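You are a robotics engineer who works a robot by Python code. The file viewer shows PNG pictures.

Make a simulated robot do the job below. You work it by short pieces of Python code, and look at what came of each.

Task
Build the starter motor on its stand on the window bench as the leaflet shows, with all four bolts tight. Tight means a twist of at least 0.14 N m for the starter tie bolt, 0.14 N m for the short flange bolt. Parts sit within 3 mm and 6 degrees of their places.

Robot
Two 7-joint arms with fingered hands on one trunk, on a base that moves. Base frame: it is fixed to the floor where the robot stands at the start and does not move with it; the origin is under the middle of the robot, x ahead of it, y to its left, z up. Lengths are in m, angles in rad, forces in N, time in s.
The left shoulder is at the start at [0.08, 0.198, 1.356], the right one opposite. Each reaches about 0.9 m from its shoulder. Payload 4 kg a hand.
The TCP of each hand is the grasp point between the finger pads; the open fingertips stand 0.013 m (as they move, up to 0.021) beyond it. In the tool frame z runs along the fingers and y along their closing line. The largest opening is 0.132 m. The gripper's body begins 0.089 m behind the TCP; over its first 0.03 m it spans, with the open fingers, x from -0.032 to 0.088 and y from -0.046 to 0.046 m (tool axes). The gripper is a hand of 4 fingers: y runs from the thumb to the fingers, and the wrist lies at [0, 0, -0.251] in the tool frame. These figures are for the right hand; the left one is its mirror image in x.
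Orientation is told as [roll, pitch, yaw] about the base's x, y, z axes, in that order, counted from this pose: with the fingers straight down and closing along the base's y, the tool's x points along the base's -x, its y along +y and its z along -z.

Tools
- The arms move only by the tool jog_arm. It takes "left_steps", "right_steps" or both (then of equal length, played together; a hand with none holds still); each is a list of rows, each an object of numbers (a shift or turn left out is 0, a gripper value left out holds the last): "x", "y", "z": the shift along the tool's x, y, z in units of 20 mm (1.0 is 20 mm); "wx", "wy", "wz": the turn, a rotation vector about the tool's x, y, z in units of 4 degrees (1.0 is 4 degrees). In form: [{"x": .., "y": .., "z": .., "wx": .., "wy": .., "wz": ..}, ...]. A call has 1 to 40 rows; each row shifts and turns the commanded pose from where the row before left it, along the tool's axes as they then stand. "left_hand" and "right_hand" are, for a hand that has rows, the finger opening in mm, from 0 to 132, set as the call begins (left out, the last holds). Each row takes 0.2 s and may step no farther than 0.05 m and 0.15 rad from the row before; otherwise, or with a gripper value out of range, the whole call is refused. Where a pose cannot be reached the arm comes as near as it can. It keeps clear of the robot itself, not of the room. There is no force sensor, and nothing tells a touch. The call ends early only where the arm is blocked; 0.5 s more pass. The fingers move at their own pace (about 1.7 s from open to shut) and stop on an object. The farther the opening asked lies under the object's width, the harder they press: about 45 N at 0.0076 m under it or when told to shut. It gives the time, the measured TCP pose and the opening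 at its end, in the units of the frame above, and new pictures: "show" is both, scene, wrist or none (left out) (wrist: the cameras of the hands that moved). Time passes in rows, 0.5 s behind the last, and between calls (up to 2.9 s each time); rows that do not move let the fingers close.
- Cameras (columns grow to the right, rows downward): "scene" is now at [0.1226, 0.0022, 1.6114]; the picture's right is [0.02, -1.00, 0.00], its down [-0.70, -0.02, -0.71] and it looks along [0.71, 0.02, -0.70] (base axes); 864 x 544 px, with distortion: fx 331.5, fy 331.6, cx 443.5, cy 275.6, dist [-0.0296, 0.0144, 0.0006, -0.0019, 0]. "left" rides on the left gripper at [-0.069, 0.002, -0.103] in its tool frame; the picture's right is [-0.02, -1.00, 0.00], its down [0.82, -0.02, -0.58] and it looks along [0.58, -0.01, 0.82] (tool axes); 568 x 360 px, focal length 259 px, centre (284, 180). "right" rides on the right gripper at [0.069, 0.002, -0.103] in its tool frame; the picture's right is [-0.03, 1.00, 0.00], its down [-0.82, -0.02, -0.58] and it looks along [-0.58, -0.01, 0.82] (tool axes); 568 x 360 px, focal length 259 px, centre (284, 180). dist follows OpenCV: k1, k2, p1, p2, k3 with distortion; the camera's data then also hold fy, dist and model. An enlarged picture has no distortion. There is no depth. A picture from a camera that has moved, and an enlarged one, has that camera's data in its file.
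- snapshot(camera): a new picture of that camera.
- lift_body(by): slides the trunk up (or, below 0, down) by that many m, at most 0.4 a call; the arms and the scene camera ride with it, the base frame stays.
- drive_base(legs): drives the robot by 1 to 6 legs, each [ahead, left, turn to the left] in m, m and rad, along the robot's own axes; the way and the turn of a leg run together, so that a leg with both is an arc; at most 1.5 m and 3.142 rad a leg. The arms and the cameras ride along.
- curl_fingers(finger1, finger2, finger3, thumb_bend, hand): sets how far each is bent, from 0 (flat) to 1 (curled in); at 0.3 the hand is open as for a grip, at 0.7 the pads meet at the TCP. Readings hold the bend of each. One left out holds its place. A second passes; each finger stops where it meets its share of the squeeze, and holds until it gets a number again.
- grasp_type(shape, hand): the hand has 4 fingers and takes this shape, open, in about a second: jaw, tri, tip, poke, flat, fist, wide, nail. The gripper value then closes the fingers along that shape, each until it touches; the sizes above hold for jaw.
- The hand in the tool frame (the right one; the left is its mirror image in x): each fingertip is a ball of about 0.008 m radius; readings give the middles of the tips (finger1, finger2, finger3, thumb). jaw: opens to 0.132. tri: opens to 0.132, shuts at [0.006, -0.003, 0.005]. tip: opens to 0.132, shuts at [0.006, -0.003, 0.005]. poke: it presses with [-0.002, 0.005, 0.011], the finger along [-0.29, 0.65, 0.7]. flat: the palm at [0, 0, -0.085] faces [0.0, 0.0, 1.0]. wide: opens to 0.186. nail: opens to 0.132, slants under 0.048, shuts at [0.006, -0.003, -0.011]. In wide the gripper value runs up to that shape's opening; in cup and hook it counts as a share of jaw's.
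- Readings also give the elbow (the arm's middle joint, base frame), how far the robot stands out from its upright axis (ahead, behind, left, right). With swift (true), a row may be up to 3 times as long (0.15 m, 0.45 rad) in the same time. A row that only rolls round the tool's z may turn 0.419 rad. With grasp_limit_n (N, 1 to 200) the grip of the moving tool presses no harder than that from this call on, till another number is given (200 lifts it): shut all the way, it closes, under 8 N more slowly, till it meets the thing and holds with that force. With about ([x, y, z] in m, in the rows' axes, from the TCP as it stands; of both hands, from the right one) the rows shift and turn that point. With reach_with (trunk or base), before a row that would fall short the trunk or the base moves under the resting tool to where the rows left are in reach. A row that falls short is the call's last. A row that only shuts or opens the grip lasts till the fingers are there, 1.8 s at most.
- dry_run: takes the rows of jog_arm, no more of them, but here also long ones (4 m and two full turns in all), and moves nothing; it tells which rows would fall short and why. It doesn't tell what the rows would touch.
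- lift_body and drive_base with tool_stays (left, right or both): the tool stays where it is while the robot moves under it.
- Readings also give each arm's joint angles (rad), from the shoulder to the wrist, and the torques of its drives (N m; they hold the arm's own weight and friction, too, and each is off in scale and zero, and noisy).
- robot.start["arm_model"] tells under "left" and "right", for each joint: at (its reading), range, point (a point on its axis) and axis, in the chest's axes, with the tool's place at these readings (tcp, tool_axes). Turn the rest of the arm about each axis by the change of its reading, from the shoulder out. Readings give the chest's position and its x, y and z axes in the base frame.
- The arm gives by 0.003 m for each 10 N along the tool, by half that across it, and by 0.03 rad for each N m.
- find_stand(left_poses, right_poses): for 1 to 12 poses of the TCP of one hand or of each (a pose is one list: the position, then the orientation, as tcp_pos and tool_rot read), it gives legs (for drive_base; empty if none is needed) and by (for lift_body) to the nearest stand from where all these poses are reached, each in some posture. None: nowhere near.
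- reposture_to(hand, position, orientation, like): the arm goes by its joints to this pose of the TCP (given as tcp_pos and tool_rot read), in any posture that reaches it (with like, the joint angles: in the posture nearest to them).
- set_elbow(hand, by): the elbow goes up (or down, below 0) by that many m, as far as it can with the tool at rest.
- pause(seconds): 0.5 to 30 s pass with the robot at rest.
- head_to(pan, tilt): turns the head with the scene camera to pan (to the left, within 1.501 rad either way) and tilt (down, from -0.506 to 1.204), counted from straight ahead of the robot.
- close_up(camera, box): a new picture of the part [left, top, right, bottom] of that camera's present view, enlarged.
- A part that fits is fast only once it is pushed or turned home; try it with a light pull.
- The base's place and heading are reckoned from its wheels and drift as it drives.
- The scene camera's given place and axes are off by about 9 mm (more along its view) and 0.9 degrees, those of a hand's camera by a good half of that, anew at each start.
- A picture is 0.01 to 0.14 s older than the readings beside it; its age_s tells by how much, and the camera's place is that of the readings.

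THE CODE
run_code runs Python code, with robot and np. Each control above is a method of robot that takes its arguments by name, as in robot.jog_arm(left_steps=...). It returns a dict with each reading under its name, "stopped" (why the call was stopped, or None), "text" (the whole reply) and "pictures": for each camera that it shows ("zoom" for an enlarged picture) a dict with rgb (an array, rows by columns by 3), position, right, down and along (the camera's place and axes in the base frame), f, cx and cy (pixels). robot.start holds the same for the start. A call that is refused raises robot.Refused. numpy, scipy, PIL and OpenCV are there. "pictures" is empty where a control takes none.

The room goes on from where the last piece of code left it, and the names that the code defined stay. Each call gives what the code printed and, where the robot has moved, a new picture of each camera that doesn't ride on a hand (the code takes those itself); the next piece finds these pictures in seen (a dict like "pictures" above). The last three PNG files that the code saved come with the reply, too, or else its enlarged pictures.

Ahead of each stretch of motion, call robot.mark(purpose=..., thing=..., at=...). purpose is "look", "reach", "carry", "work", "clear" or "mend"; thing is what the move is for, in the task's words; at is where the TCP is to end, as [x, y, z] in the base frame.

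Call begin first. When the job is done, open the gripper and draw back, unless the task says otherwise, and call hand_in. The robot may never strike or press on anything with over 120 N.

Request:
begin()

```text
The code runs in /workdir/runs/start0.
t: 0.0
left_tcp_pos: [0.4058, 0.2156, 0.9807]
left_tool_rot: [0.0, -0.002, 0.001]
left_grip_width: 0.132
left_shape: jaw
left_bend: [0.3, 0.3, 0.3, 0.3]
left_fingertips: [[-0.018, 0.0739, 0.0057], [0.0184, 0.0739, 0.0047], [0.0173, -0.0745, 0.005], [-0.0183, -0.0739, 0.0051]]
left_joint angles: [0.054, -0.789, 1.616, 1.133, 1.033, -2.564, 2.55]
left_joint torques: [0.23, 4.8, 12.82, 6.07, 0.09, 0.07, 0.06]
left_elbow: [0.1078, 0.1983, 1.1514]
right_tcp_pos: [0.3649, -0.133, 1.0102]
right_tool_rot: [0.0, 0.002, 0.0]
right_grip_width: 0.1319
right_shape: jaw
right_bend: [0.3, 0.3, 0.3, 0.3]
right_fingertips: [[0.0184, 0.074, 0.0045], [-0.0182, 0.0739, 0.0049], [-0.0183, -0.0741, 0.0059], [0.0185, -0.0741, 0.0053]]
right_joint angles: [-0.222, -0.916, 1.637, 1.34, 1.847, 2.861, 0.497]
right_joint torques: [-0.28, 3.27, 11.13, 5.18, 0.06, 0.05, 0.02]
right_elbow: [0.0821, -0.1946, 1.1533]
trunk travel left (down, up): [-0.765, 0.075]
robot x, y, heading: [-0.0045, -0.0027, 0.001]
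stands out: [0.5, 0.275, 0.299, 0.291]
chest position: [0.0023, 0.0009, 1.3547]
chest axes: [[1.0, 0.0, -0.001], [0.0, 1.0, -0.0001], [0.001, 0.0001, 1.0]]
head pan, tilt: [0.023, 0.775]
at 0 s; pictures: scene
```

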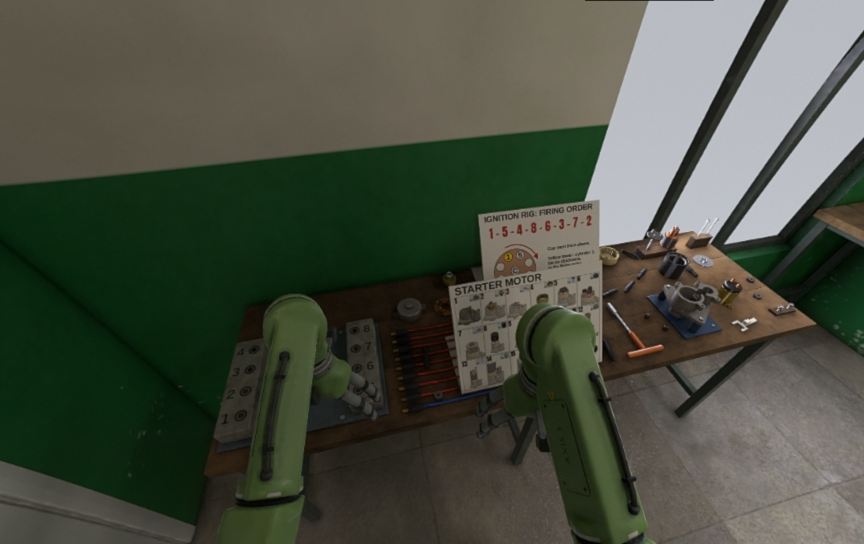

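```python
import json, os
print(robot.start.keys())
print(robot.start['arm_model'])
p=robot.start['pictures']['scene']
print({k:v for k,v in p.items() if k!='rgb'})
r=robot.close_up(camera='scene', box=[440,260,620,400])
print(r['text'])
r=robot.close_up(camera='scene', box=[600,200,820,370])
print(r['text'])
```

```text
dict_keys(['stopped', 'text', 't', 'left_tcp_pos', 'left_tool_rot', 'left_grip_width', 'left_shape', 'left_bend', 'left_fingertips', 'left_joint angles', 'left_joint torques', 'left_elbow', 'right_tcp_pos', 'right_tool_rot', 'right_grip_width', 'right_shape', 'right_bend', 'right_fingertips', 'right_joint angles', 'right_joint torques', 'right_elbow', 'trunk travel left (down, up)', 'robot x, y, heading', 'stands out', 'chest position', 'chest axes', 'head pan, tilt', 'pictures', 'arm_model'])
{'left': {'at': [0.05411, -0.78889, 1.61548, 1.13254, 1.03323, -2.56302, 2.54993], 'range': [[-1.8675, 1.8675], [-1.15192, 2.16421], [-0.45379, 1.65806], [0.03491, 2.56563], [-2.86234, 2.86234], [-2.86234, 2.86234], [-3.00197, 3.00197]], 'point': [[0.0785, 0.1974, 0.1003], [0.0786, 0.1974, 0.0002], [-0.0403, 0.1909, -0.1182], [0.1075, 0.199, -0.2053], [0.2114, 0.2046, -0.2016], [0.4031, 0.215, -0.1228], [0.4032, 0.2151, -0.1928]], 'axis': [[-0.001, -0.0001, 1.0], [0.0541, -0.9985, -0.0001], [0.0541, -0.9985, -0.0001], [0.0541, -0.9985, -0.0001], [-0.9238, -0.0501, -0.3796], [-0.72, -0.4831, 0.4982], [-0.002, -0.001, 1.0]], 'slides': [False, False, False, False, False, False, False], 'tcp': [0.4036, 0.2152, -0.3742], 'tool_axes': [[-1.0, 0.0005, -0.002], [0.0005, 1.0, 0.001], [0.002, 0.001, -1.0]]}, 'right': {'at': [-0.22113, -0.91612, 1.63642, 1.33989, 1.84708, 2.86007, 0.49742], 'range': [[-1.8675, 1.8675], [-1.15192, 2.16421], [-0.45379, 1.65806], [0.03491, 2.56563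], [-2.86234, 2.86234], [-2.86234, 2.86234], [-3.00197, 3.00197]], 'point': [[0.0785, -0.1977, 0.1002], [0.0786, -0.1977, 0.0002], [-0.0513, -0.2269, -0.1022], [0.0834, -0.1966, -0.2045], [0.1839, -0.174, -0.1903], [0.3625, -0.1339, -0.0925], [0.3626, -0.1338, -0.1625]], 'axis': [[0.001, 0.0001, -1.0], [0.2194, -0.9756, 0.0001], [0.2194, -0.9756, 0.0001], [0.2194, -0.9756, 0.0001], [0.8606, 0.1935, 0.4711], [0.7616, 0.4133, -0.4992], [0.0011, 0.0003, -1.0]], 'slides': [False, False, False, False, False, False, False], 'tcp': [0.3628, -0.1338, -0.3439], 'tool_axes': [[-1.0, 0.0, -0.0011], [0.0, 1.0, 0.0003], [0.0011, 0.0003, -1.0]]}}
{'position': array([0.1226, 0.0022, 1.6114]), 'right': array([ 2.230e-02, -9.998e-01,  1.000e-04]), 'down': array([-0.6996, -0.0157, -0.7143]), 'along': array([ 0.7142,  0.0159, -0.6998]), 'f': 331.5, 'cx': 443.5, 'cy': 275.6, 'fy': 331.6, 'dist': array([-0.0296,  0.0144,  0.0006, -0.0019,  0.    ]), 'model': 'radial', 'age_s': 0.037}
3.84 times; it has an f, cx and cy of its own
3.14 times; it has an f, cx and cy of its own
at 0 s; pictures: 002_zoom.png, 003_zoom.png
```

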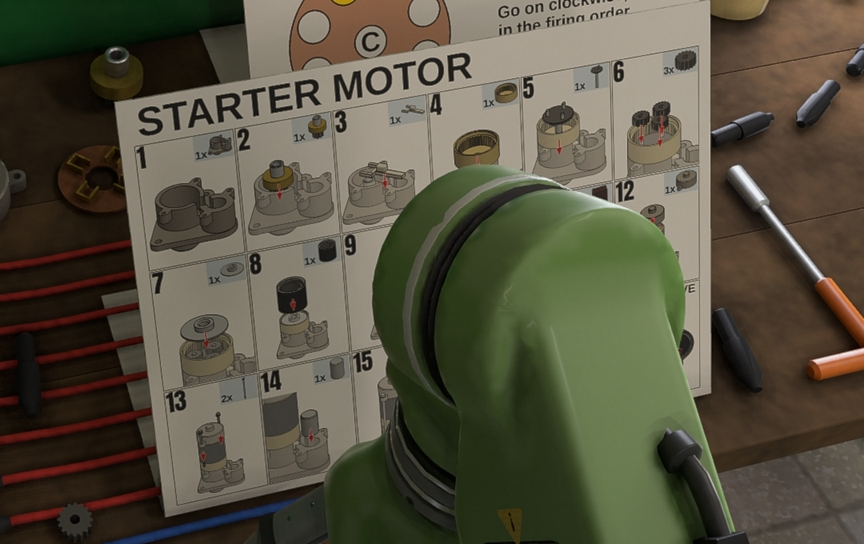

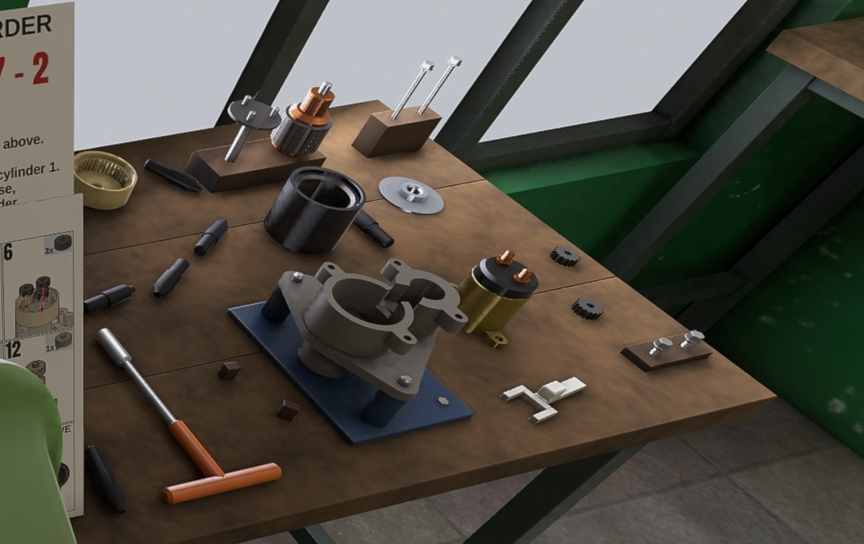

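```python
from PIL import Image
def save(p,name):
    Image.fromarray(np.asarray(p['rgb']).astype(np.uint8)).save(name)
r=robot.snapshot(camera='right'); print(r['text']); pr0=r['pictures']; print(pr0.keys())
r=robot.snapshot(camera='left'); pl0=r['pictures']
save(pr0['right'],'r.png'); save(pl0['left'],'l.png')
r=robot.close_up(camera='scene', box=[200,250,480,440]); save(r['pictures']['zoom'],'z.png')
```

```text
taken
dict_keys(['right'])
at 0 s; pictures: r.png, l.png, z.png
```

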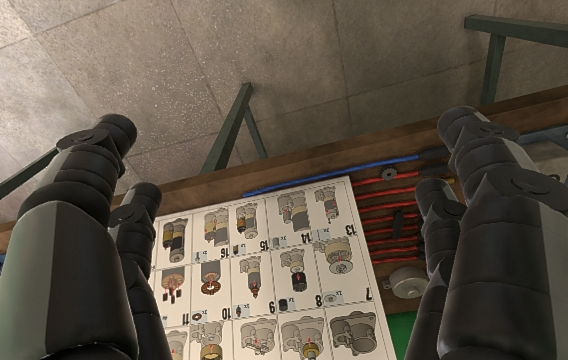

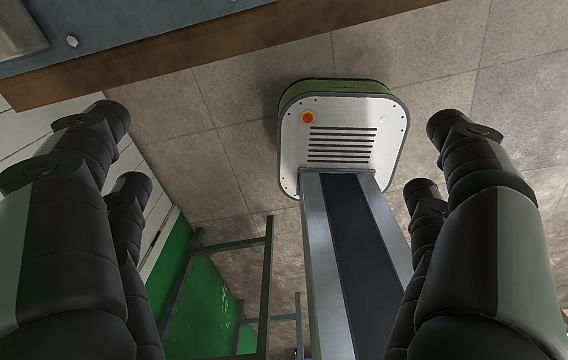

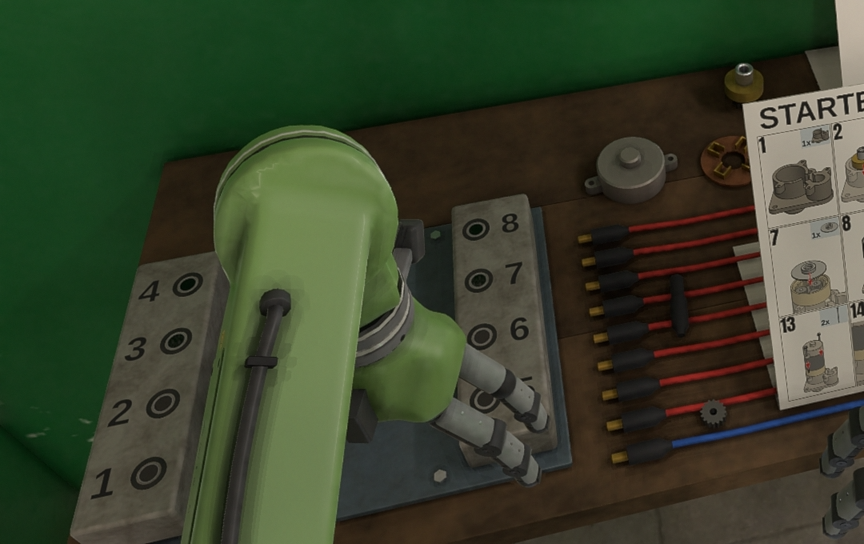

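```python
def zoom(cam,box,name=None,rot=False):
    r=robot.close_up(camera=cam, box=[int(b) for b in box]); p=r['pictures']['zoom']
    if name:
        im=Image.fromarray(np.asarray(p['rgb']).astype(np.uint8))
        if rot: im=im.rotate(180)
        im.save(name)
    return p
zoom('right',[140,170,400,360],'a.png',True)
zoom('right',[145,200,265,290],'b.png',True)
zoom('right',[145,255,265,345],'c.png',True)
```

```text
at 0 s; pictures: a.png, b.png, c.png
```

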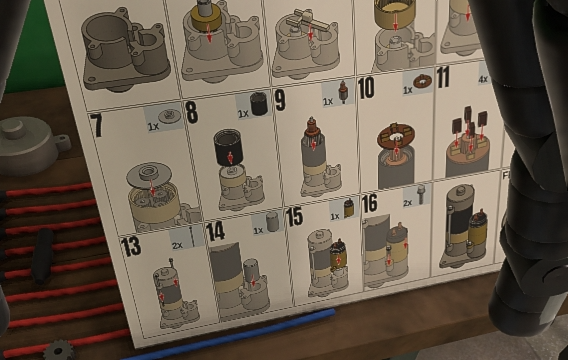

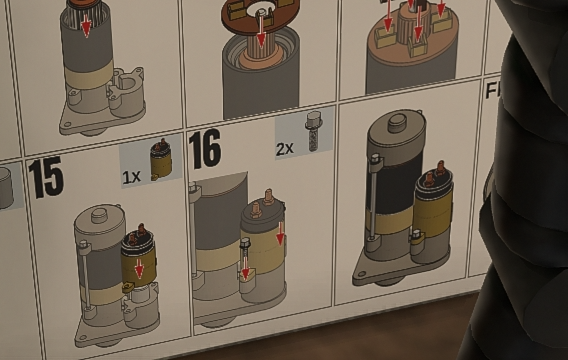

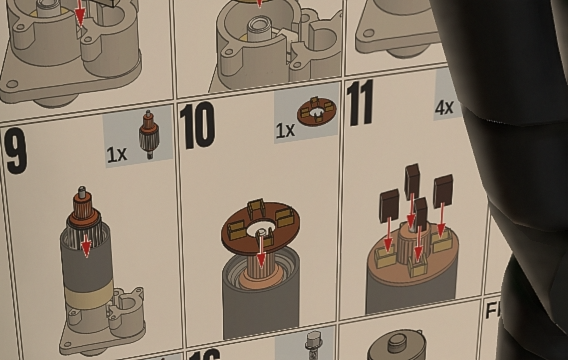

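```python
zoom('scene',[445,278,515,322],'a.png')
zoom('scene',[500,270,570,314],'b.png')
zoom('scene',[535,265,605,309],'c.png')
```

```text
at 0 s; pictures: a.png, b.png, c.png
```

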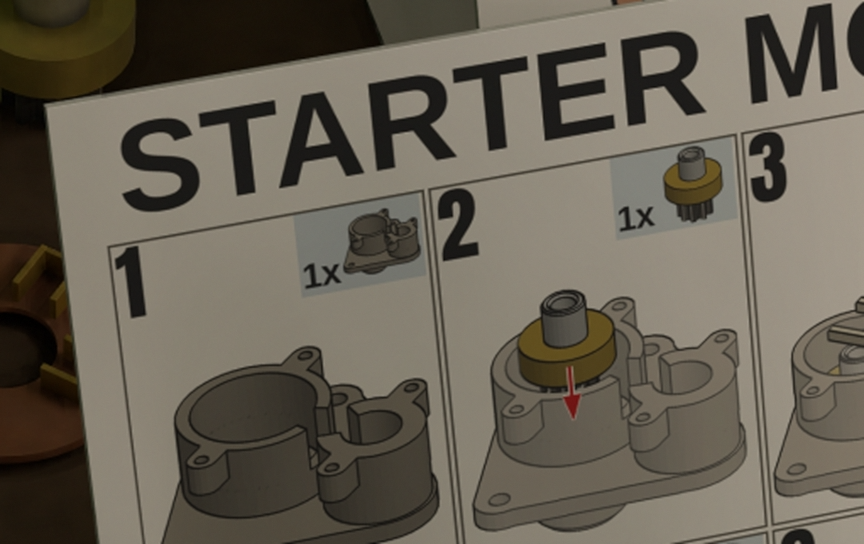

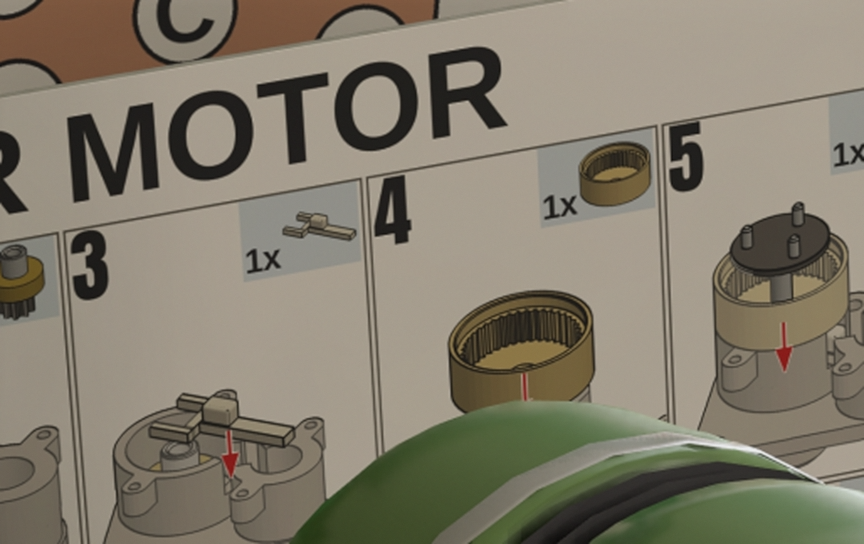

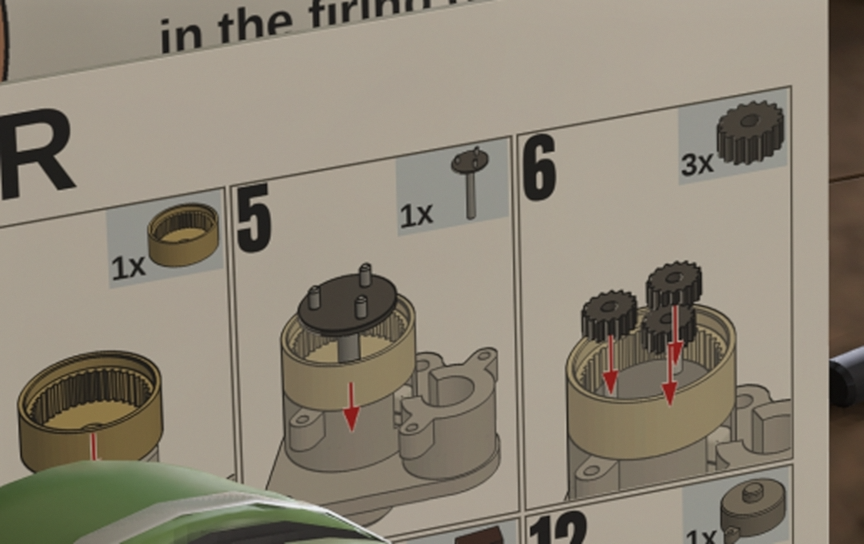

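```python
zoom('right',[255,240,375,316],'a.png',True)
zoom('right',[255,178,375,254],'b.png',True)
zoom('right',[220,290,340,360],'c.png',True)
```

```text
at 0 s; pictures: a.png, b.png, c.png
```

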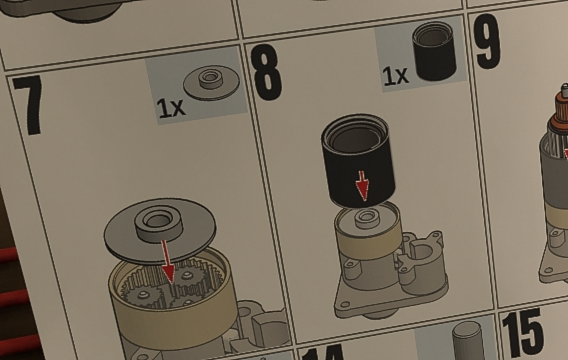

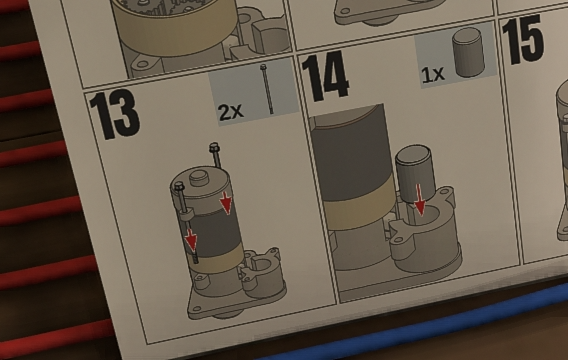

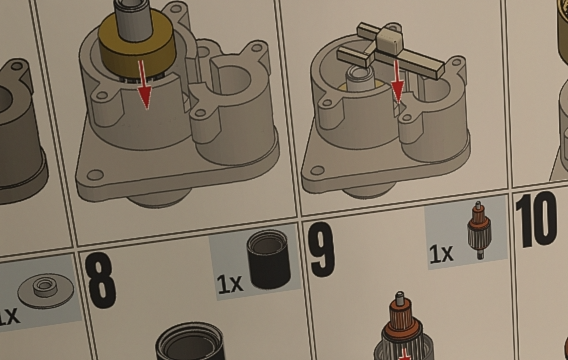

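```python
zoom('scene',[640,265,760,341],'a.png')
zoom('scene',[630,210,750,286],'b.png')
zoom('scene',[380,260,500,336],'c.png')
```

```text
at 0 s; pictures: a.png, b.png, c.png
```

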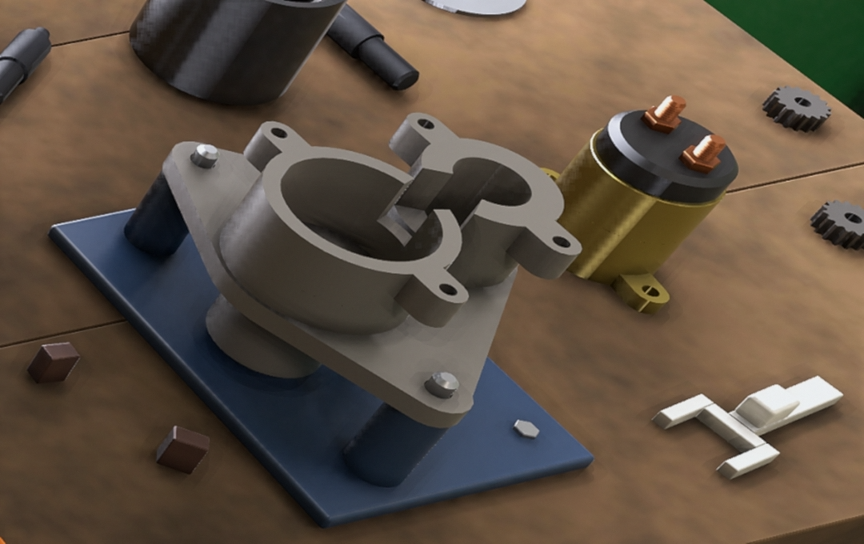

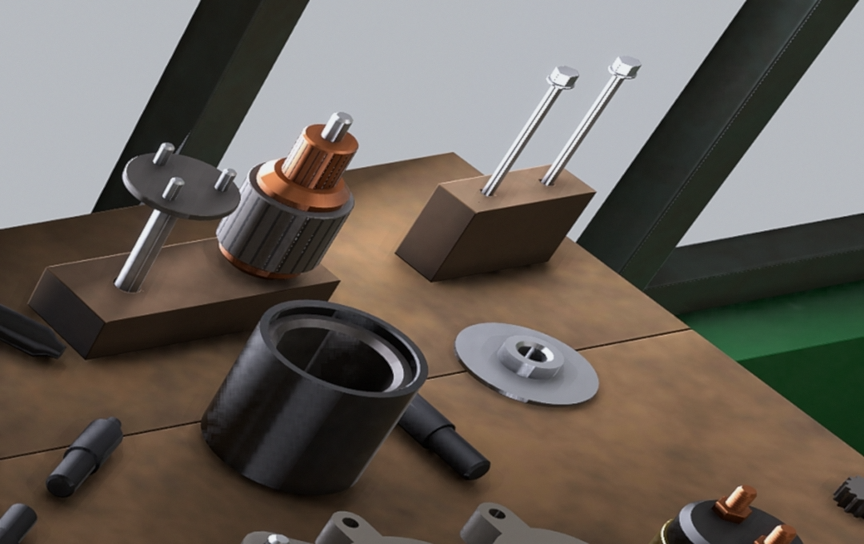

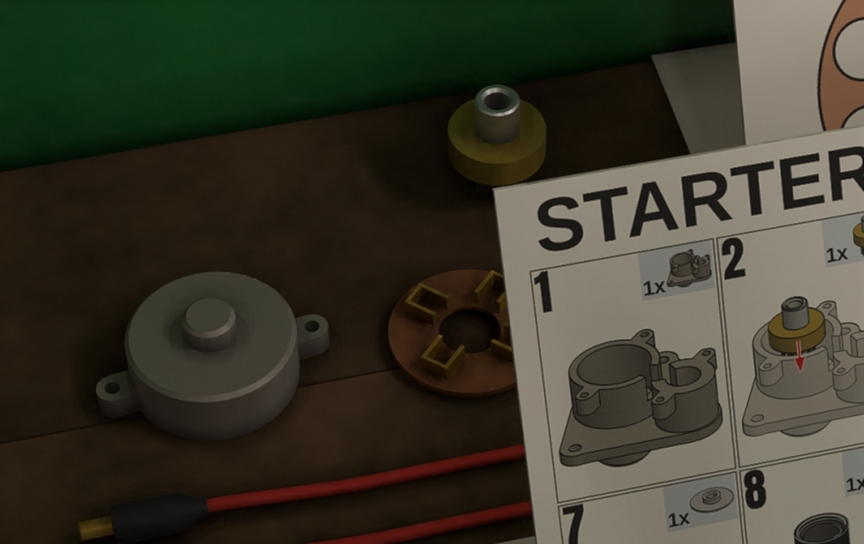

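```python
import cv2
from scipy.spatial.transform import Rotation as Rot
np.set_printoptions(precision=4, suppress=True, linewidth=160)
def ray(p,u,v):
    f=p['f']; fy=p.get('fy',f)
    if p.get('dist') is not None and np.any(np.asarray(p['dist'])!=0):
        K=np.array([[f,0,p['cx']],[0,fy,p['cy']],[0,0,1.]])
        x,y=cv2.undistortPoints(np.array([[[u,v]]],float),K,np.asarray(p['dist'],float))[0,0]
    else:
        x=(u-p['cx'])/f; y=(v-p['cy'])/fy
    d=np.asarray(p['along'])+x*np.asarray(p['right'])+y*np.asarray(p['down'])
    return np.asarray(p['position'],float), d/np.linalg.norm(d)
def onz(p,u,v,z):
    o,d=ray(p,u,v); return o+d*(z-o[2])/d[2]
def proj(p,X):
    X=np.asarray(X,float)-np.asarray(p['position'])
    x=X@np.asarray(p['right']); y=X@np.asarray(p['down']); z=X@np.asarray(p['along'])
    x=x/z;y=y/z
    if p.get('dist') is not None and np.any(np.asarray(p['dist'])!=0):
        k1,k2,p1,p2,k3=p['dist']; r2=x*x+y*y; s=1+k1*r2+k2*r2*r2+k3*r2**3
        x,y=x*s+2*p1*x*y+p2*(r2+2*x*x), y*s+p1*(r2+2*y*y)+2*p2*x*y
    return np.stack([p['cx']+p['f']*x, p['cy']+p.get('fy',p['f'])*y],-1)
def tri(obs):
    A=np.zeros((3,3));b=np.zeros(3);rs=[]
    for p,u,v in obs:
        o,d=ray(p,u,v); M=np.eye(3)-np.outer(d,d); A+=M;b+=M@o; rs.append((o,M))
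    X=np.linalg.solve(A,b)
    return X,[round(float(np.linalg.norm(M@(X-o))),4) for o,M in rs]
S0=robot.start['pictures']['scene']
R0=pr0['right']; L0=pl0['left']
print({k:v for k,v in R0.items() if k!='rgb'})
za=zoom('scene',[390,360,510,436],'a.png'); zb=zoom('right',[320,140,440,216],'b.png')
print({k:v for k,v in za.items() if k!='rgb'}); print({k:v for k,v in zb.items() if k!='rgb'})
```

```text
{'position': array([ 0.2945, -0.131 ,  1.1139]), 'right': array([0.0253, 0.9997, 0.0006]), 'down': array([ 0.8174, -0.0211,  0.5756]), 'along': array([ 0.5755, -0.014 , -0.8177]), 'f': 259.0, 'cx': 284.0, 'cy': 180.0, 'age_s': 0.028}
{'position': array([0.1226, 0.0022, 1.6114]), 'right': array([ 0.0223, -0.9998,  0.0001]), 'down': array([-0.6996, -0.0157, -0.7143]), 'along': array([ 0.7142,  0.0159, -0.6998]), 'f': 2344.1, 'cx': 384.1, 'cy': -597.8, 'age_s': 0.037}
{'position': array([ 0.2945, -0.131 ,  1.1139]), 'right': array([0.0253, 0.9997, 0.0006]), 'down': array([ 0.8174, -0.0211,  0.5756]), 'along': array([ 0.5755, -0.014 , -0.8177]), 'f': 1225.8, 'cx': -170.4, 'cy': 189.5, 'age_s': 0.028}
at 0 s; pictures: a.png, b.png
```

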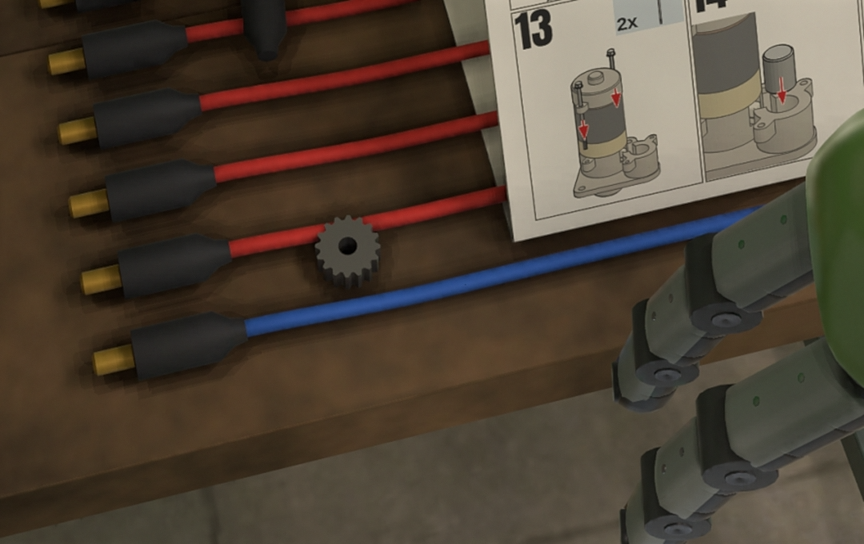

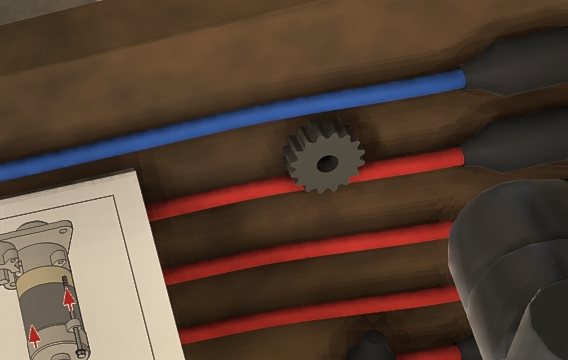

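```python
print('gear',tri([(za,347,246),(zb,327,163)]))
print('leaf corner',tri([(za,514,241),(zb,135,171)]))
print('blue',tri([(za,246,327),(zb,465,79)]))
print('red',tri([(za,230,248),(zb,464,157)]))
```

```text
gear (array([0.5216, 0.025 , 0.7833]), [0.0008, 0.0008])
leaf corner (array([ 0.526 , -0.0364,  0.7801]), [0.0013, 0.0013])
blue (array([0.4895, 0.06  , 0.7858]), [0.0005, 0.0005])
red (array([0.5191, 0.0679, 0.7851]), [0.0007, 0.0007])
at 0 s; pictures: none, as the robot has not moved
```

```python
def topview(p,z,x0,x1,y0,y1,res=0.002,name=None,grid=0.1):
    # picture up = +x, picture left = +y
    xs=np.arange(x1,x0,-res); ys=np.arange(y1,y0,-res)
    XX,YY=np.meshgrid(xs,ys,indexing='ij')
    P=np.stack([XX,YY,np.full_like(XX,z)],-1).reshape(-1,3)
    uv=proj(p,P).reshape(len(xs),len(ys),2).astype(np.float32)
    im=cv2.remap(np.asarray(p['rgb']).astype(np.uint8),uv[...,0],uv[...,1],cv2.INTER_CUBIC)
    im=np.ascontiguousarray(im)
    if grid:
        for x in np.arange(np.ceil(x0/grid)*grid,x1,grid):
            r=int(round((x1-x)/res)); cv2.line(im,(0,r),(12,r),(0,255,255),1); cv2.putText(im,'%.2f'%x,(14,r+4),0,0.35,(0,255,255),1)
            for y in np.arange(np.ceil(y0/grid)*grid,y1,grid):
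                c=int(round((y1-y)/res)); cv2.circle(im,(c,r),1,(0,255,255),-1)
        for y in np.arange(np.ceil(y0/grid)*grid,y1,grid):
            c=int(round((y1-y)/res)); cv2.putText(im,'%.2f'%y,(c-15,12),0,0.35,(0,255,255),1)
    if name: Image.fromarray(im).save(name)
    return im
topview(S0,0.77,0.2,1.3,-1.3,0.7,0.0016,'top.png')
for n,(u,v) in dict(fl=(205,474),fr=(815,323),br=(696,231),bl=(247,306)).items(): print(n,onz(S0,u,v,0.77))
```

```text
fl [0.327  0.5466 0.77  ]
fr [ 0.7915 -1.1817  0.77  ]
br [ 1.2793 -1.0562  0.77  ]
bl [0.8221 0.6729 0.77  ]
at 0 s; pictures: top.png
```

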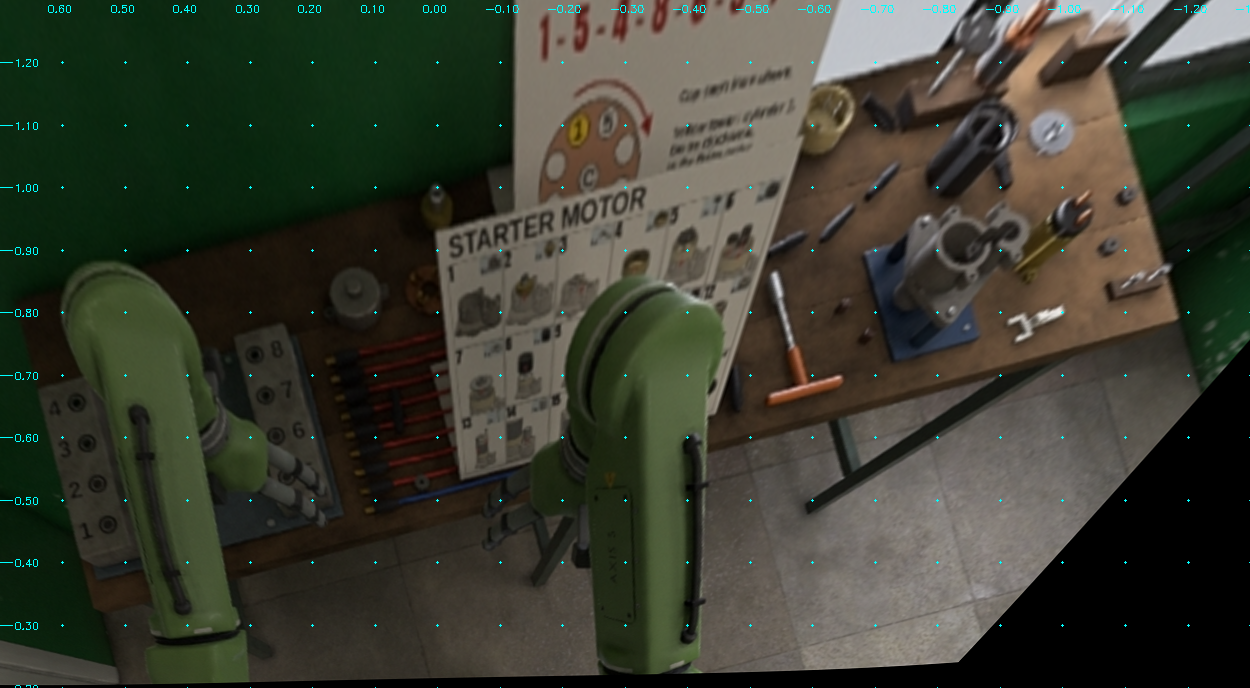

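```python
print({k:v for k,v in L0.items() if k!='rgb'})
for z in (0.2,0.3):
    print(z,[onz(L0,u,v,z)[:2] for u,v in [(340,93),(285,110),(400,110),(278,170),(405,165),(300,175),(375,172)]])
print('floor',[onz(L0,u,v,0.02)[:2] for u,v in [(340,77),(285,90),(390,88)]])
# legs
print('legs scene',[onz(S0,u,v,0.0)[:2] for u,v in [(517,464),(679,416),(313,521)]])
print('legs right cam',[onz(R0,u,v,0.0)[:2] for u,v in [(247,84),(468,22)]])
TH=np.radians(15.05)
U=np.array([np.cos(TH),np.sin(TH),0]);V=np.array([-np.sin(TH),np.cos(TH),0])
def uv(X): X=np.asarray(X); return np.array([X[:2]@U[:2],X[:2]@V[:2]]+list(X[2:]))
for u,v in [(517,464),(679,416),(313,521)]: print(uv(onz(S0,u,v,0.0)))
zl=zoom('scene',[430,180,630,400],'a.png')
print(zl['rgb'].shape)
```

```text
{'position': array([0.4738, 0.2146, 1.0823]), 'right': array([ 0.0237, -0.9997, -0.0012]), 'down': array([-0.815 , -0.0199,  0.5791]), 'along': array([-0.5789, -0.0127, -0.8152]), 'f': 259.0, 'cx': 284.0, 'cy': 180.0, 'age_s': 0.025}
0.2 [array([0.2117, 0.0205]), array([0.1483, 0.2044]), array([ 0.158 , -0.1984]), array([-0.1035,  0.2264]), array([-0.0671, -0.2826]), array([-0.1259,  0.1355]), array([-0.1035, -0.17  ])]
0.3 [array([0.2414, 0.0425]), array([0.1852, 0.2056]), array([ 0.1938, -0.1516]), array([-0.038 ,  0.2251]), array([-0.0058, -0.2262]), array([-0.0579,  0.1445]), array([-0.0381, -0.1264])]
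floor [array([ 0.2202, -0.0098]), array([0.1649, 0.2045]), array([ 0.1829, -0.2168])]
legs scene [array([ 0.5848, -0.3139]), array([ 0.8102, -1.1406]), array([0.3601, 0.5256])]
legs right cam [array([ 0.585, -0.292]), array([0.3849, 0.545 ])]
[ 0.4832 -0.455   0.    ]
[ 0.4863 -1.3119  0.    ]
[0.4843 0.4141 0.    ]
(544, 864, 3)
at 0 s; pictures: a.png
```

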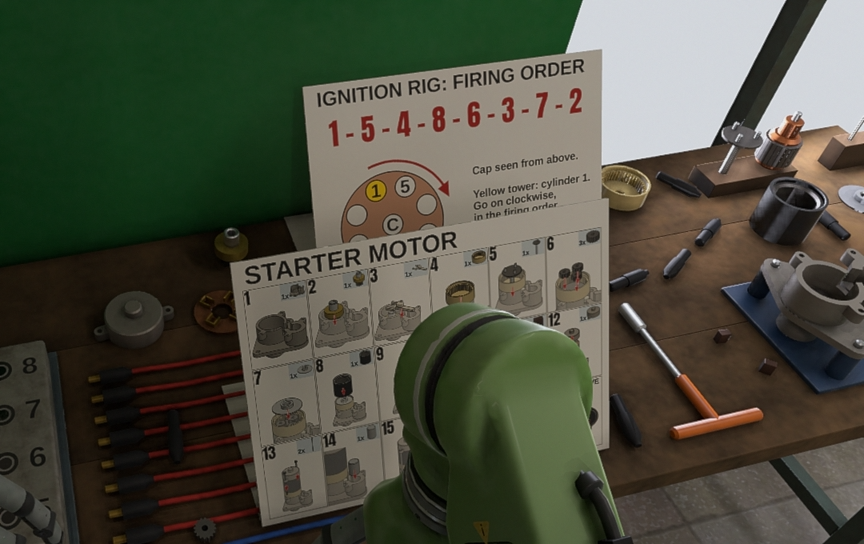

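```python
za=zoom('scene',[440,280,560,356],'a.png'); zb=zoom('right',[280,280,400,356],'b.png')
```

```text
at 0 s; pictures: a.png, b.png
```

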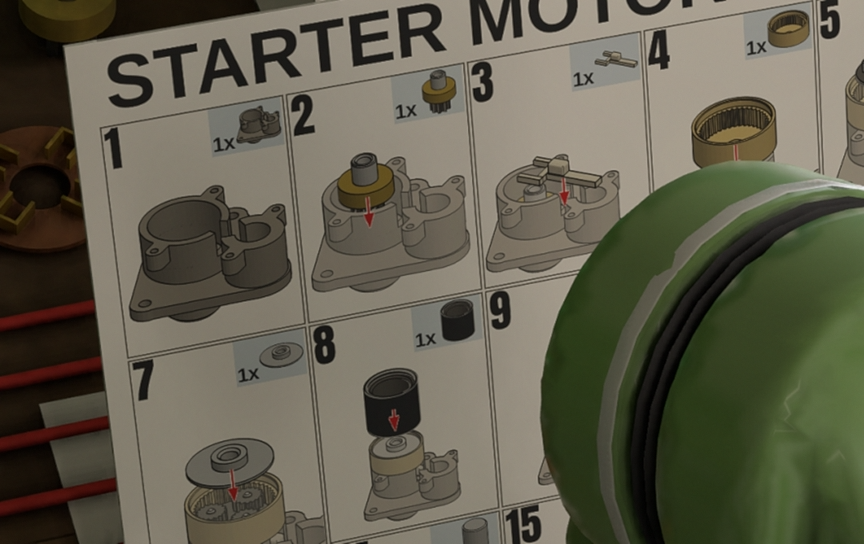

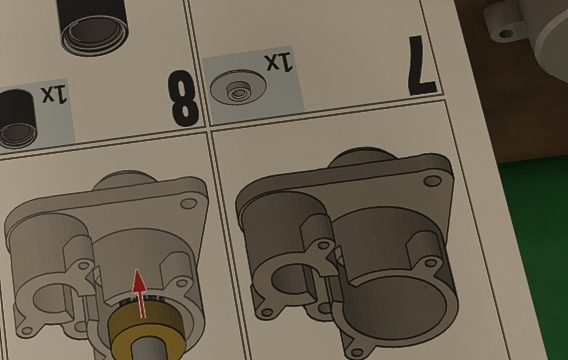

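```python
P1,_=tri([(za,128,359),(zb,444,98)]); P2,_=tri([(za,306,325),(zb,208,129)]); P3,_=tri([(za,227,452),(zb,238,90)])
P0=np.array([0.526,-0.0364,0.7801])
print(uv(P0),uv(P1),uv(P2))
# plane: contains V direction
a=uv(P0); b=uv(P1); d=np.array([b[0]-a[0],b[2]-a[2]]); print('lean from vertical',np.degrees(np.arctan2(d[0],d[1])))
n=U*d[1]-np.array([0,0,1])*d[0]; n/=np.linalg.norm(n)
def onplane(p,u,v,P,n):
    o,dd=ray(p,u,v); return o+dd*((P-o)@n)/(dd@n)
for nm,(u,v) in dict(tl=(231,263),tr=(608,198),br=(609,449),bl=(263,526)).items(): print(nm,uv(onplane(zl,u,v,P0,n)))
for nm,(u,v,z) in dict(pinion=(231,247,0.80),cap=(134,312,0.80),holder=(222,311,0.775),gear=(204,527,0.78),ring=(626,180,0.795),wrenchT=(715,422,0.78),sock=(627,308,0.78),b1=(722,335,0.78),b2=(767,366,0.78),housing=(825,285,0.88),ignL=(285,217,0.77)).items(): print(nm,uv(onz(zl,u,v,z)))

AM=robot.start['arm_model']
def fk_chest(hand,q):
    m=AM[hand]; T=np.eye(4)
    for i in range(7):
        ax=np.array(m['axis'][i]); ax=ax/np.linalg.norm(ax); pt=np.array(m['point'][i])
        Rr=Rot.from_rotvec(ax*(q[i]-m['at'][i])).as_matrix()
        Ti=np.eye(4); Ti[:3,:3]=Rr; Ti[:3,3]=pt-Rr@pt
        T=T@Ti
    T0=np.eye(4); T0[:3,:3]=np.array(m['tool_axes']).T; T0[:3,3]=m['tcp']
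    return T@T0
print(fk_chest('right',robot.start['right_joint angles']))
```

```text
[ 0.4985 -0.1717  0.7801] [ 0.5962 -0.1829  0.9273] [ 0.597  -0.2495  0.9253]
lean from vertical 33.572342790860695
tl [ 0.6607 -0.1766  1.0245]
tr [ 0.6595 -0.6013  1.0227]
br [ 0.4959 -0.5908  0.7762]
bl [ 0.4993 -0.1734  0.7812]
pinion [ 0.8983 -0.2405  0.8   ]
cap [ 0.8124 -0.0875  0.8   ]
holder [ 0.8073 -0.2049  0.775 ]
gear [ 0.5138 -0.1117  0.78  ]
ring [ 0.8992 -0.8734  0.795 ]
wrenchT [ 0.4964 -0.7314  0.78  ]
sock [ 0.6786 -0.7344  0.78  ]
b1 [ 0.6082 -0.8276  0.78  ]
b2 [ 0.5517 -0.8495  0.78  ]
housing [ 0.5864 -0.9051  0.88  ]
ignL [ 0.9699 -0.3442  0.77  ]
[[-1.     -0.0008  0.0015  0.3628]
 [-0.0008  1.      0.0011 -0.1333]
 [-0.0015  0.0011 -1.     -0.3436]
 [ 0.      0.      0.      1.    ]]
at 0 s; pictures: none, as the robot has not moved
```

```python
zr=zoom('scene',[585,238,635,270],'a.png')
zc=zoom('scene',[635,220,695,258],'b.png')
zh=zoom('scene',[662,274,726,314],'c.png')
for z in (zr,zc,zh): print(z['f'],z['cx'],z['cy'],z['rgb'].shape)
```

```text
5140.4 -2176.7 611.1 (544, 864, 3)
4607.9 -2694.2 789.4 (544, 864, 3)
4315.6 -2885.5 30.6 (544, 864, 3)
at 0 s; pictures: a.png, b.png, c.png
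```

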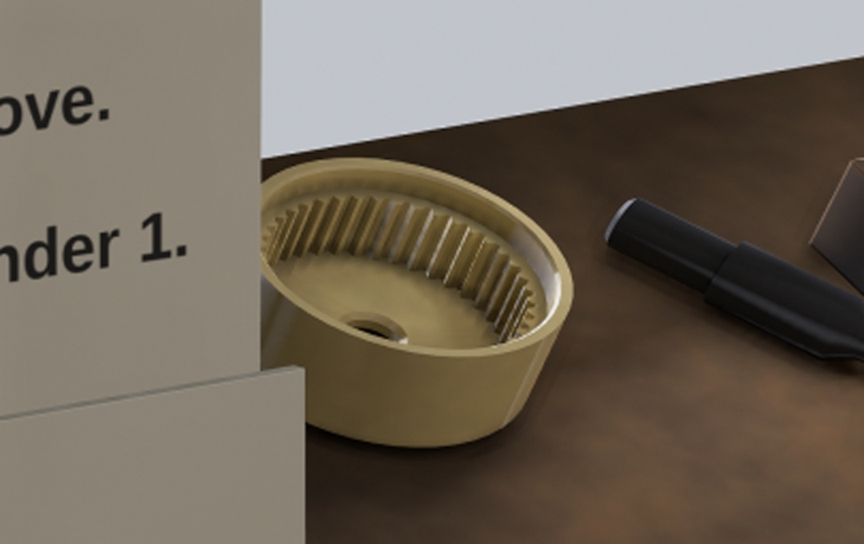

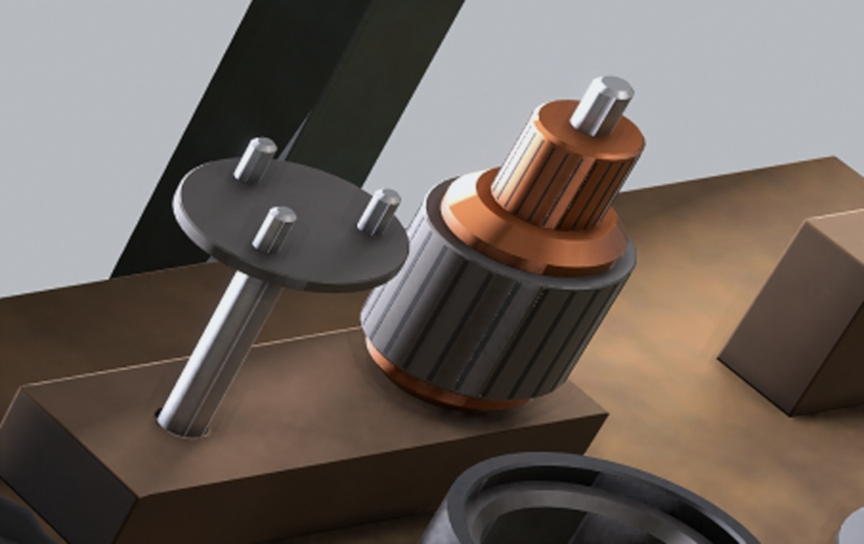

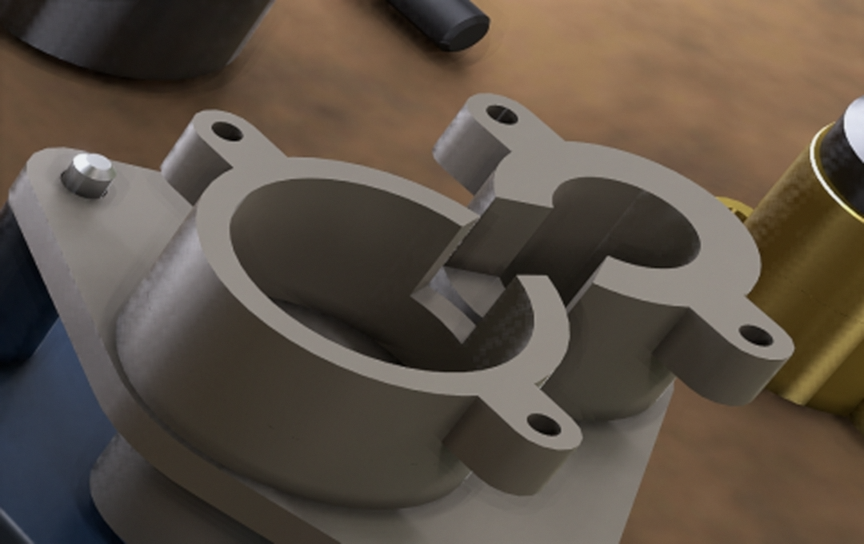

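```python
from scipy.optimize import least_squares
def circ2(P):
    P=np.asarray(P)[:,:2]; A=np.c_[2*P,np.ones(len(P))]; s=np.linalg.lstsq(A,(P**2).sum(1),rcond=None)[0]
    c=s[:2]; r=np.sqrt(s[2]+c@c); return c,r,np.std(np.linalg.norm(P-c,axis=1))
def circ(p,pts,z): return circ2([onz(p,u,v,z) for u,v in pts])
def height_over(p,u,v,xy):
    o,d=ray(p,u,v); t=(np.asarray(xy[:2])-o[:2])@d[:2]/(d[:2]@d[:2]); return (o+t*d)
ZT=0.77
# ring gear
c,r,e=circ(zr,[(350,157),(450,175),(540,230),(574,290),(545,340),(470,357),(370,340),(290,297)],0.80); print('ring top',c,r,e)
for z in (0.765,0.77,0.775): print(z,circ(zr,[(310,423),(360,441),(420,447),(470,441),(505,424)],z))
print('recess',circ(zr,[(350,168),(450,187),(530,236),(560,288),(535,333),(470,348),(370,330),(300,292)],0.80))
# carrier
for z in (0.85,):
    print('disc',circ(zc,[(176,200),(200,166),(300,162),(360,188),(408,235),(380,278),(320,283),(230,255)],z))
    B=[onz(zc,u,v,z) for u,v in [(249,175),(271,246),(372,229)]]; print('pins',circ2(B))
    print('pin top',[height_over(zc,u,v,b)[2]-z for (u,v),b in zip([(262,143),(283,212),(387,194)],B)])
print('bore',circ(zh,[(232,228),(260,188),(320,177),(400,188),(534,320),(510,360),(440,371),(330,338),(262,288)],0.86))
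print('outer',circ(zh,[(195,222),(215,180),(320,157),(400,172),(569,330),(420,394),(320,362),(230,295)],0.86))
print('sol bore',circ(zh,[(553,200),(600,177),(660,192),(700,243),(660,268),(612,259)],0.86))
E=[onz(zh,u,v,0.86) for u,v in [(227,130),(544,424),(502,114),(756,335)]]; print(np.array(E),np.linalg.norm(E[0]-E[1]),np.linalg.norm(E[2]-E[3]))
zg=zoom('right',[370,160,410,186],'a.png')
zp=zoom('scene',[428,264,472,292],'b.png')
```

```text
ring top [ 1.0881 -0.604 ] 0.037282197813479176 0.0002765538285928375
0.765 (array([ 1.0943, -0.608 ]), np.float64(0.036977539706904525), np.float64(0.0001842132152120237))
0.77 (array([ 1.0886, -0.6044]), np.float64(0.03675909960933926), np.float64(0.00018312499914900304))
0.775 (array([ 1.0829, -0.6008]), np.float64(0.03654065951174906), np.float64(0.0001820367830857434))
recess (array([ 1.0874, -0.6042]), np.float64(0.03348678501178261), np.float64(0.000491618808513223))
disc (array([ 1.1381, -0.7827]), np.float64(0.028531454458782274), np.float64(0.00042415874284669757))
pins (array([ 1.1396, -0.7844]), np.float64(0.018663083701903126), np.float64(1.0450939829727362e-14))
pin top [np.float64(0.010305378387119313), np.float64(0.01066437968446321), np.float64(0.011189543267143054)]
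bore (array([ 0.8259, -0.7519]), np.float64(0.03141321817190222), np.float64(0.0006057131141853929))
outer (array([ 0.8248, -0.7508]), np.float64(0.03907835221758043), np.float64(0.0005964114337371026))
sol bore (array([ 0.8433, -0.8184]), np.float64(0.015476143116143938), np.float64(0.0006681425859073583))
[[ 0.8719 -0.738   0.86  ]
 [ 0.779  -0.7641  0.86  ]
 [ 0.8789 -0.8078  0.86  ]
 [ 0.8075 -0.8281  0.86  ]] 0.09647979819489011 0.07426553005942443
at 0 s; pictures: a.png, b.png
```

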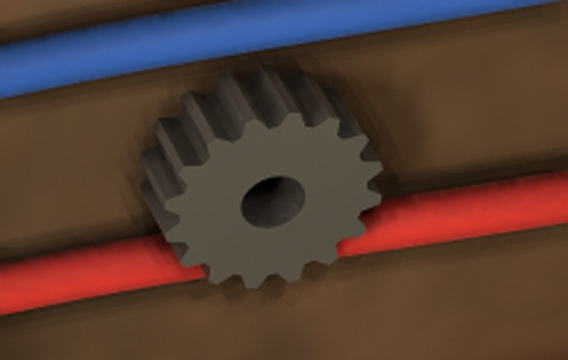

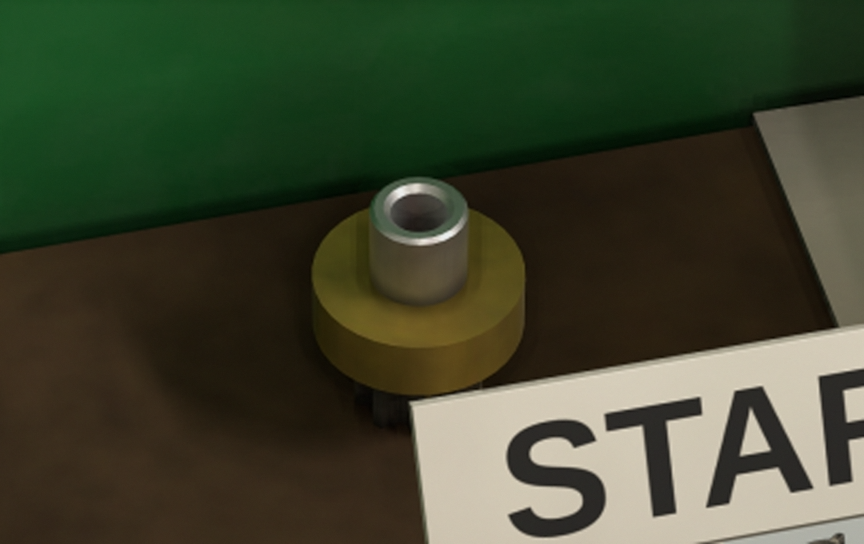

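```python
zt=0.782
c,r,e=circ(zg,[(164,207),(178,168),(211,140),(250,120),(290,113),(330,119),(361,139),(378,168),(381,199),(366,232),(334,263),(295,281),(254,288),(214,284),(184,265),(167,237)],zt); print('gear',c,r,e)
print('hole',circ(zg,[(241,205),(275,176),(305,196),(271,227)],zt))
t=onz(zg,290,113,zt); print('thick',height_over(zg,264,66,t)-t)
c,r,e=circ(zp,[(312,272),(340,228),(500,228),(525,275),(480,332),(420,347),(355,330)],0.805); print('gold',c,r,e)
print('sleeve top',height_over(zp,419,208,c))
print('sleeve',circ(zp,[(371,270),(420,304),(468,270),(385,294),(452,294)],0.805))
d=(c-np.array(zp['position'][:2])); d/=np.linalg.norm(d)
print('gold bottom',height_over(zp,420,394,c-d*r), 'pinion bottom',height_over(zp,400,430,c-d*0.014))
```

```text
gear [0.5221 0.026 ] 0.01188685629007895 0.00022819149732945207
hole (array([0.522 , 0.0261]), np.float64(0.00348161323189791), np.float64(4.026629784968708e-06))
thick [-0.0002  0.0002 -0.0095]
gold [0.9341 0.0006] 0.023157536988126 0.00040435394551498763
sleeve top [0.9341 0.0009 0.8249]
sleeve (array([0.935 , 0.0006]), np.float64(0.010782988660562202), np.float64(0.00012485963772959952))
gold bottom [ 0.9109 -0.      0.7901] pinion bottom [0.9201 0.0043 0.7687]
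at 0 s; pictures: none, as the robot has not moved
```

```python
RD=np.diag([-1.,1.,-1.])
def Rof(e): return Rot.from_euler('xyz',e).as_matrix()@RD
def eof(R): return Rot.from_matrix(R@RD).as_euler('xyz')
LAST=dict(robot.start)
CMD={}
def meas(h,r=None):
    r=r or LAST; return np.r_[r[h+'_tcp_pos'],r[h+'_tool_rot']].astype(float)
def sync(h):
    m=meas(h)
    if h in CMD: m[5]+=2*np.pi*np.round((CMD[h][5]-m[5])/(2*np.pi))
    CMD[h]=m
for h in ('left','right'): sync(h)
def plan(s0,wps,v=0.04,w=0.13,blend=2.0):
    """wps: list of 6-vectors or (6-vector, speed m/row). Returns the states row by row, with rounded corners and soft ends."""
    T=[0.];S=[np.array(s0,float)]
    for wp in wps:
        vv=v; ww=w
        if isinstance(wp,tuple):
            vv=wp[1]; 
            if len(wp)>2: ww=wp[2]
            wp=wp[0]
        wp=np.array(wp,float); d=wp-S[-1]
        ang=np.linalg.norm(d[3:])
        T.append(T[-1]+max(np.linalg.norm(d[:3])/vv,ang/ww,1e-3)); S.append(wp)
    T=np.array(T);S=np.array(S)
    n=int(np.ceil(T[-1]+blend-1e-6)); n=max(n,1)
    if T[-1]>0.01: T=T*((n-blend)/T[-1])
    out=[]
    for k in range(1,n+1):
        ts=np.linspace(k-blend,k,21)
        out.append([np.interp(ts,T,S[:,j]).mean() for j in range(6)])
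    out=np.array(out); out[-1]=S[-1]
    return out
def torows(s0,states):
    rows=[];p=np.array(s0[:3]);R=Rof(s0[3:])
    for s in states:
        R2=Rof(s[3:]); d=R.T@(s[:3]-p)/0.02; wv=Rot.from_matrix(R.T@R2).as_rotvec()/np.radians(4)
        rows.append(dict(x=float(d[0]),y=float(d[1]),z=float(d[2]),wx=float(wv[0]),wy=float(wv[1]),wz=float(wv[2])))
        p=np.array(s[:3]);R=R2
    return rows
def dry(h,wps,s0=None,**k):
    st=plan(CMD[h],wps,**k); rows=torows(CMD[h],st)
    if len(rows)>40:
        st=st[np.unique(np.linspace(0,len(st)-1,40).round().astype(int))]; rows=torows(CMD[h],st)
    r=robot.dry_run(**{h+'_steps':rows}); print(len(rows),'rows;',r['text'][:900]); return r
def upd(r):
    global LAST
    LAST={**LAST,**{k:v for k,v in r.items() if k!='pictures'}}
    if r.get('stopped'): print('STOPPED:',r['stopped'])
    return r
def rep(h):
    m=meas(h); e=m-CMD[h]; e[3:]=(e[3:]+np.pi)%(2*np.pi)-np.pi
    print(h,'t',LAST['t'],'pos',m[:3],'rot',m[3:],'err mm',np.round(e[:3]*1000,1),'mrad',np.round(e[3:]*1000),'grip',LAST[h+'_grip_width'])
    print('   q',LAST[h+'_joint angles'],'tq',LAST[h+'_joint torques'],'elbow',LAST[h+'_elbow'],'chest z',LAST['chest position'][2])
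def play(L=None,R=None,lg=None,rg=None,quiet=False,**kw):
    sts={h:s for h,s in (('left',L),('right',R)) if s is not None}
    n=max(len(s) for s in sts.values())
    for h in sts: sts[h]=np.vstack([sts[h]]+[sts[h][-1:]]*(n-len(sts[h])))
    i=0
    while i<n:
        a={}
        for h,s in sts.items():
            a[h+'_steps']=torows(CMD[h],s[i:i+40])
            g=lg if h=='left' else rg
            if g is not None and i==0: a[h+'_hand']=float(g)
        r=upd(robot.jog_arm(**a,**kw))
        for h,s in sts.items(): CMD[h]=s[i:i+40][-1].copy()
        if r.get('stopped'):
            print(r['text'][:600]); break
        i+=40
    if not quiet:
        for h in sts: rep(h)
    return r
def go(h,wps,g=None,v=0.04,w=0.13,blend=2.0,**kw):
    st=plan(CMD[h],wps,v=v,w=w,blend=blend)
    return play(L=st,lg=g,**kw) if h=='left' else play(R=st,rg=g,**kw)
def grip(h,g,n=1,**kw):
    st=np.array([CMD[h]]*n)
    return play(L=st,lg=g,**kw) if h=='left' else play(R=st,rg=g,**kw)
def P6(xyz,yaw,roll=0,pitch=0): return np.r_[xyz,roll,pitch,yaw].astype(float)
def snap(cam,name=None):
    p=robot.snapshot(camera=cam)['pictures'][cam]
    if name: save(p,name)
    return p
yl=np.radians(-168)
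dry('left',[P6([0.46,0.11,0.97],np.radians(-110)),P6([0.522,0.026,0.86],yl),P6([0.522,0.026,0.783],yl)])
```

```text
27 rows; every row is in reach
left fingertips at the last pose, as now bent (base frame): [[0.517, -0.05, 0.778], [0.553, -0.043, 0.778], [0.522, 0.102, 0.778], [0.487, 0.095, 0.778]]
at 0 s; pictures: scene
```

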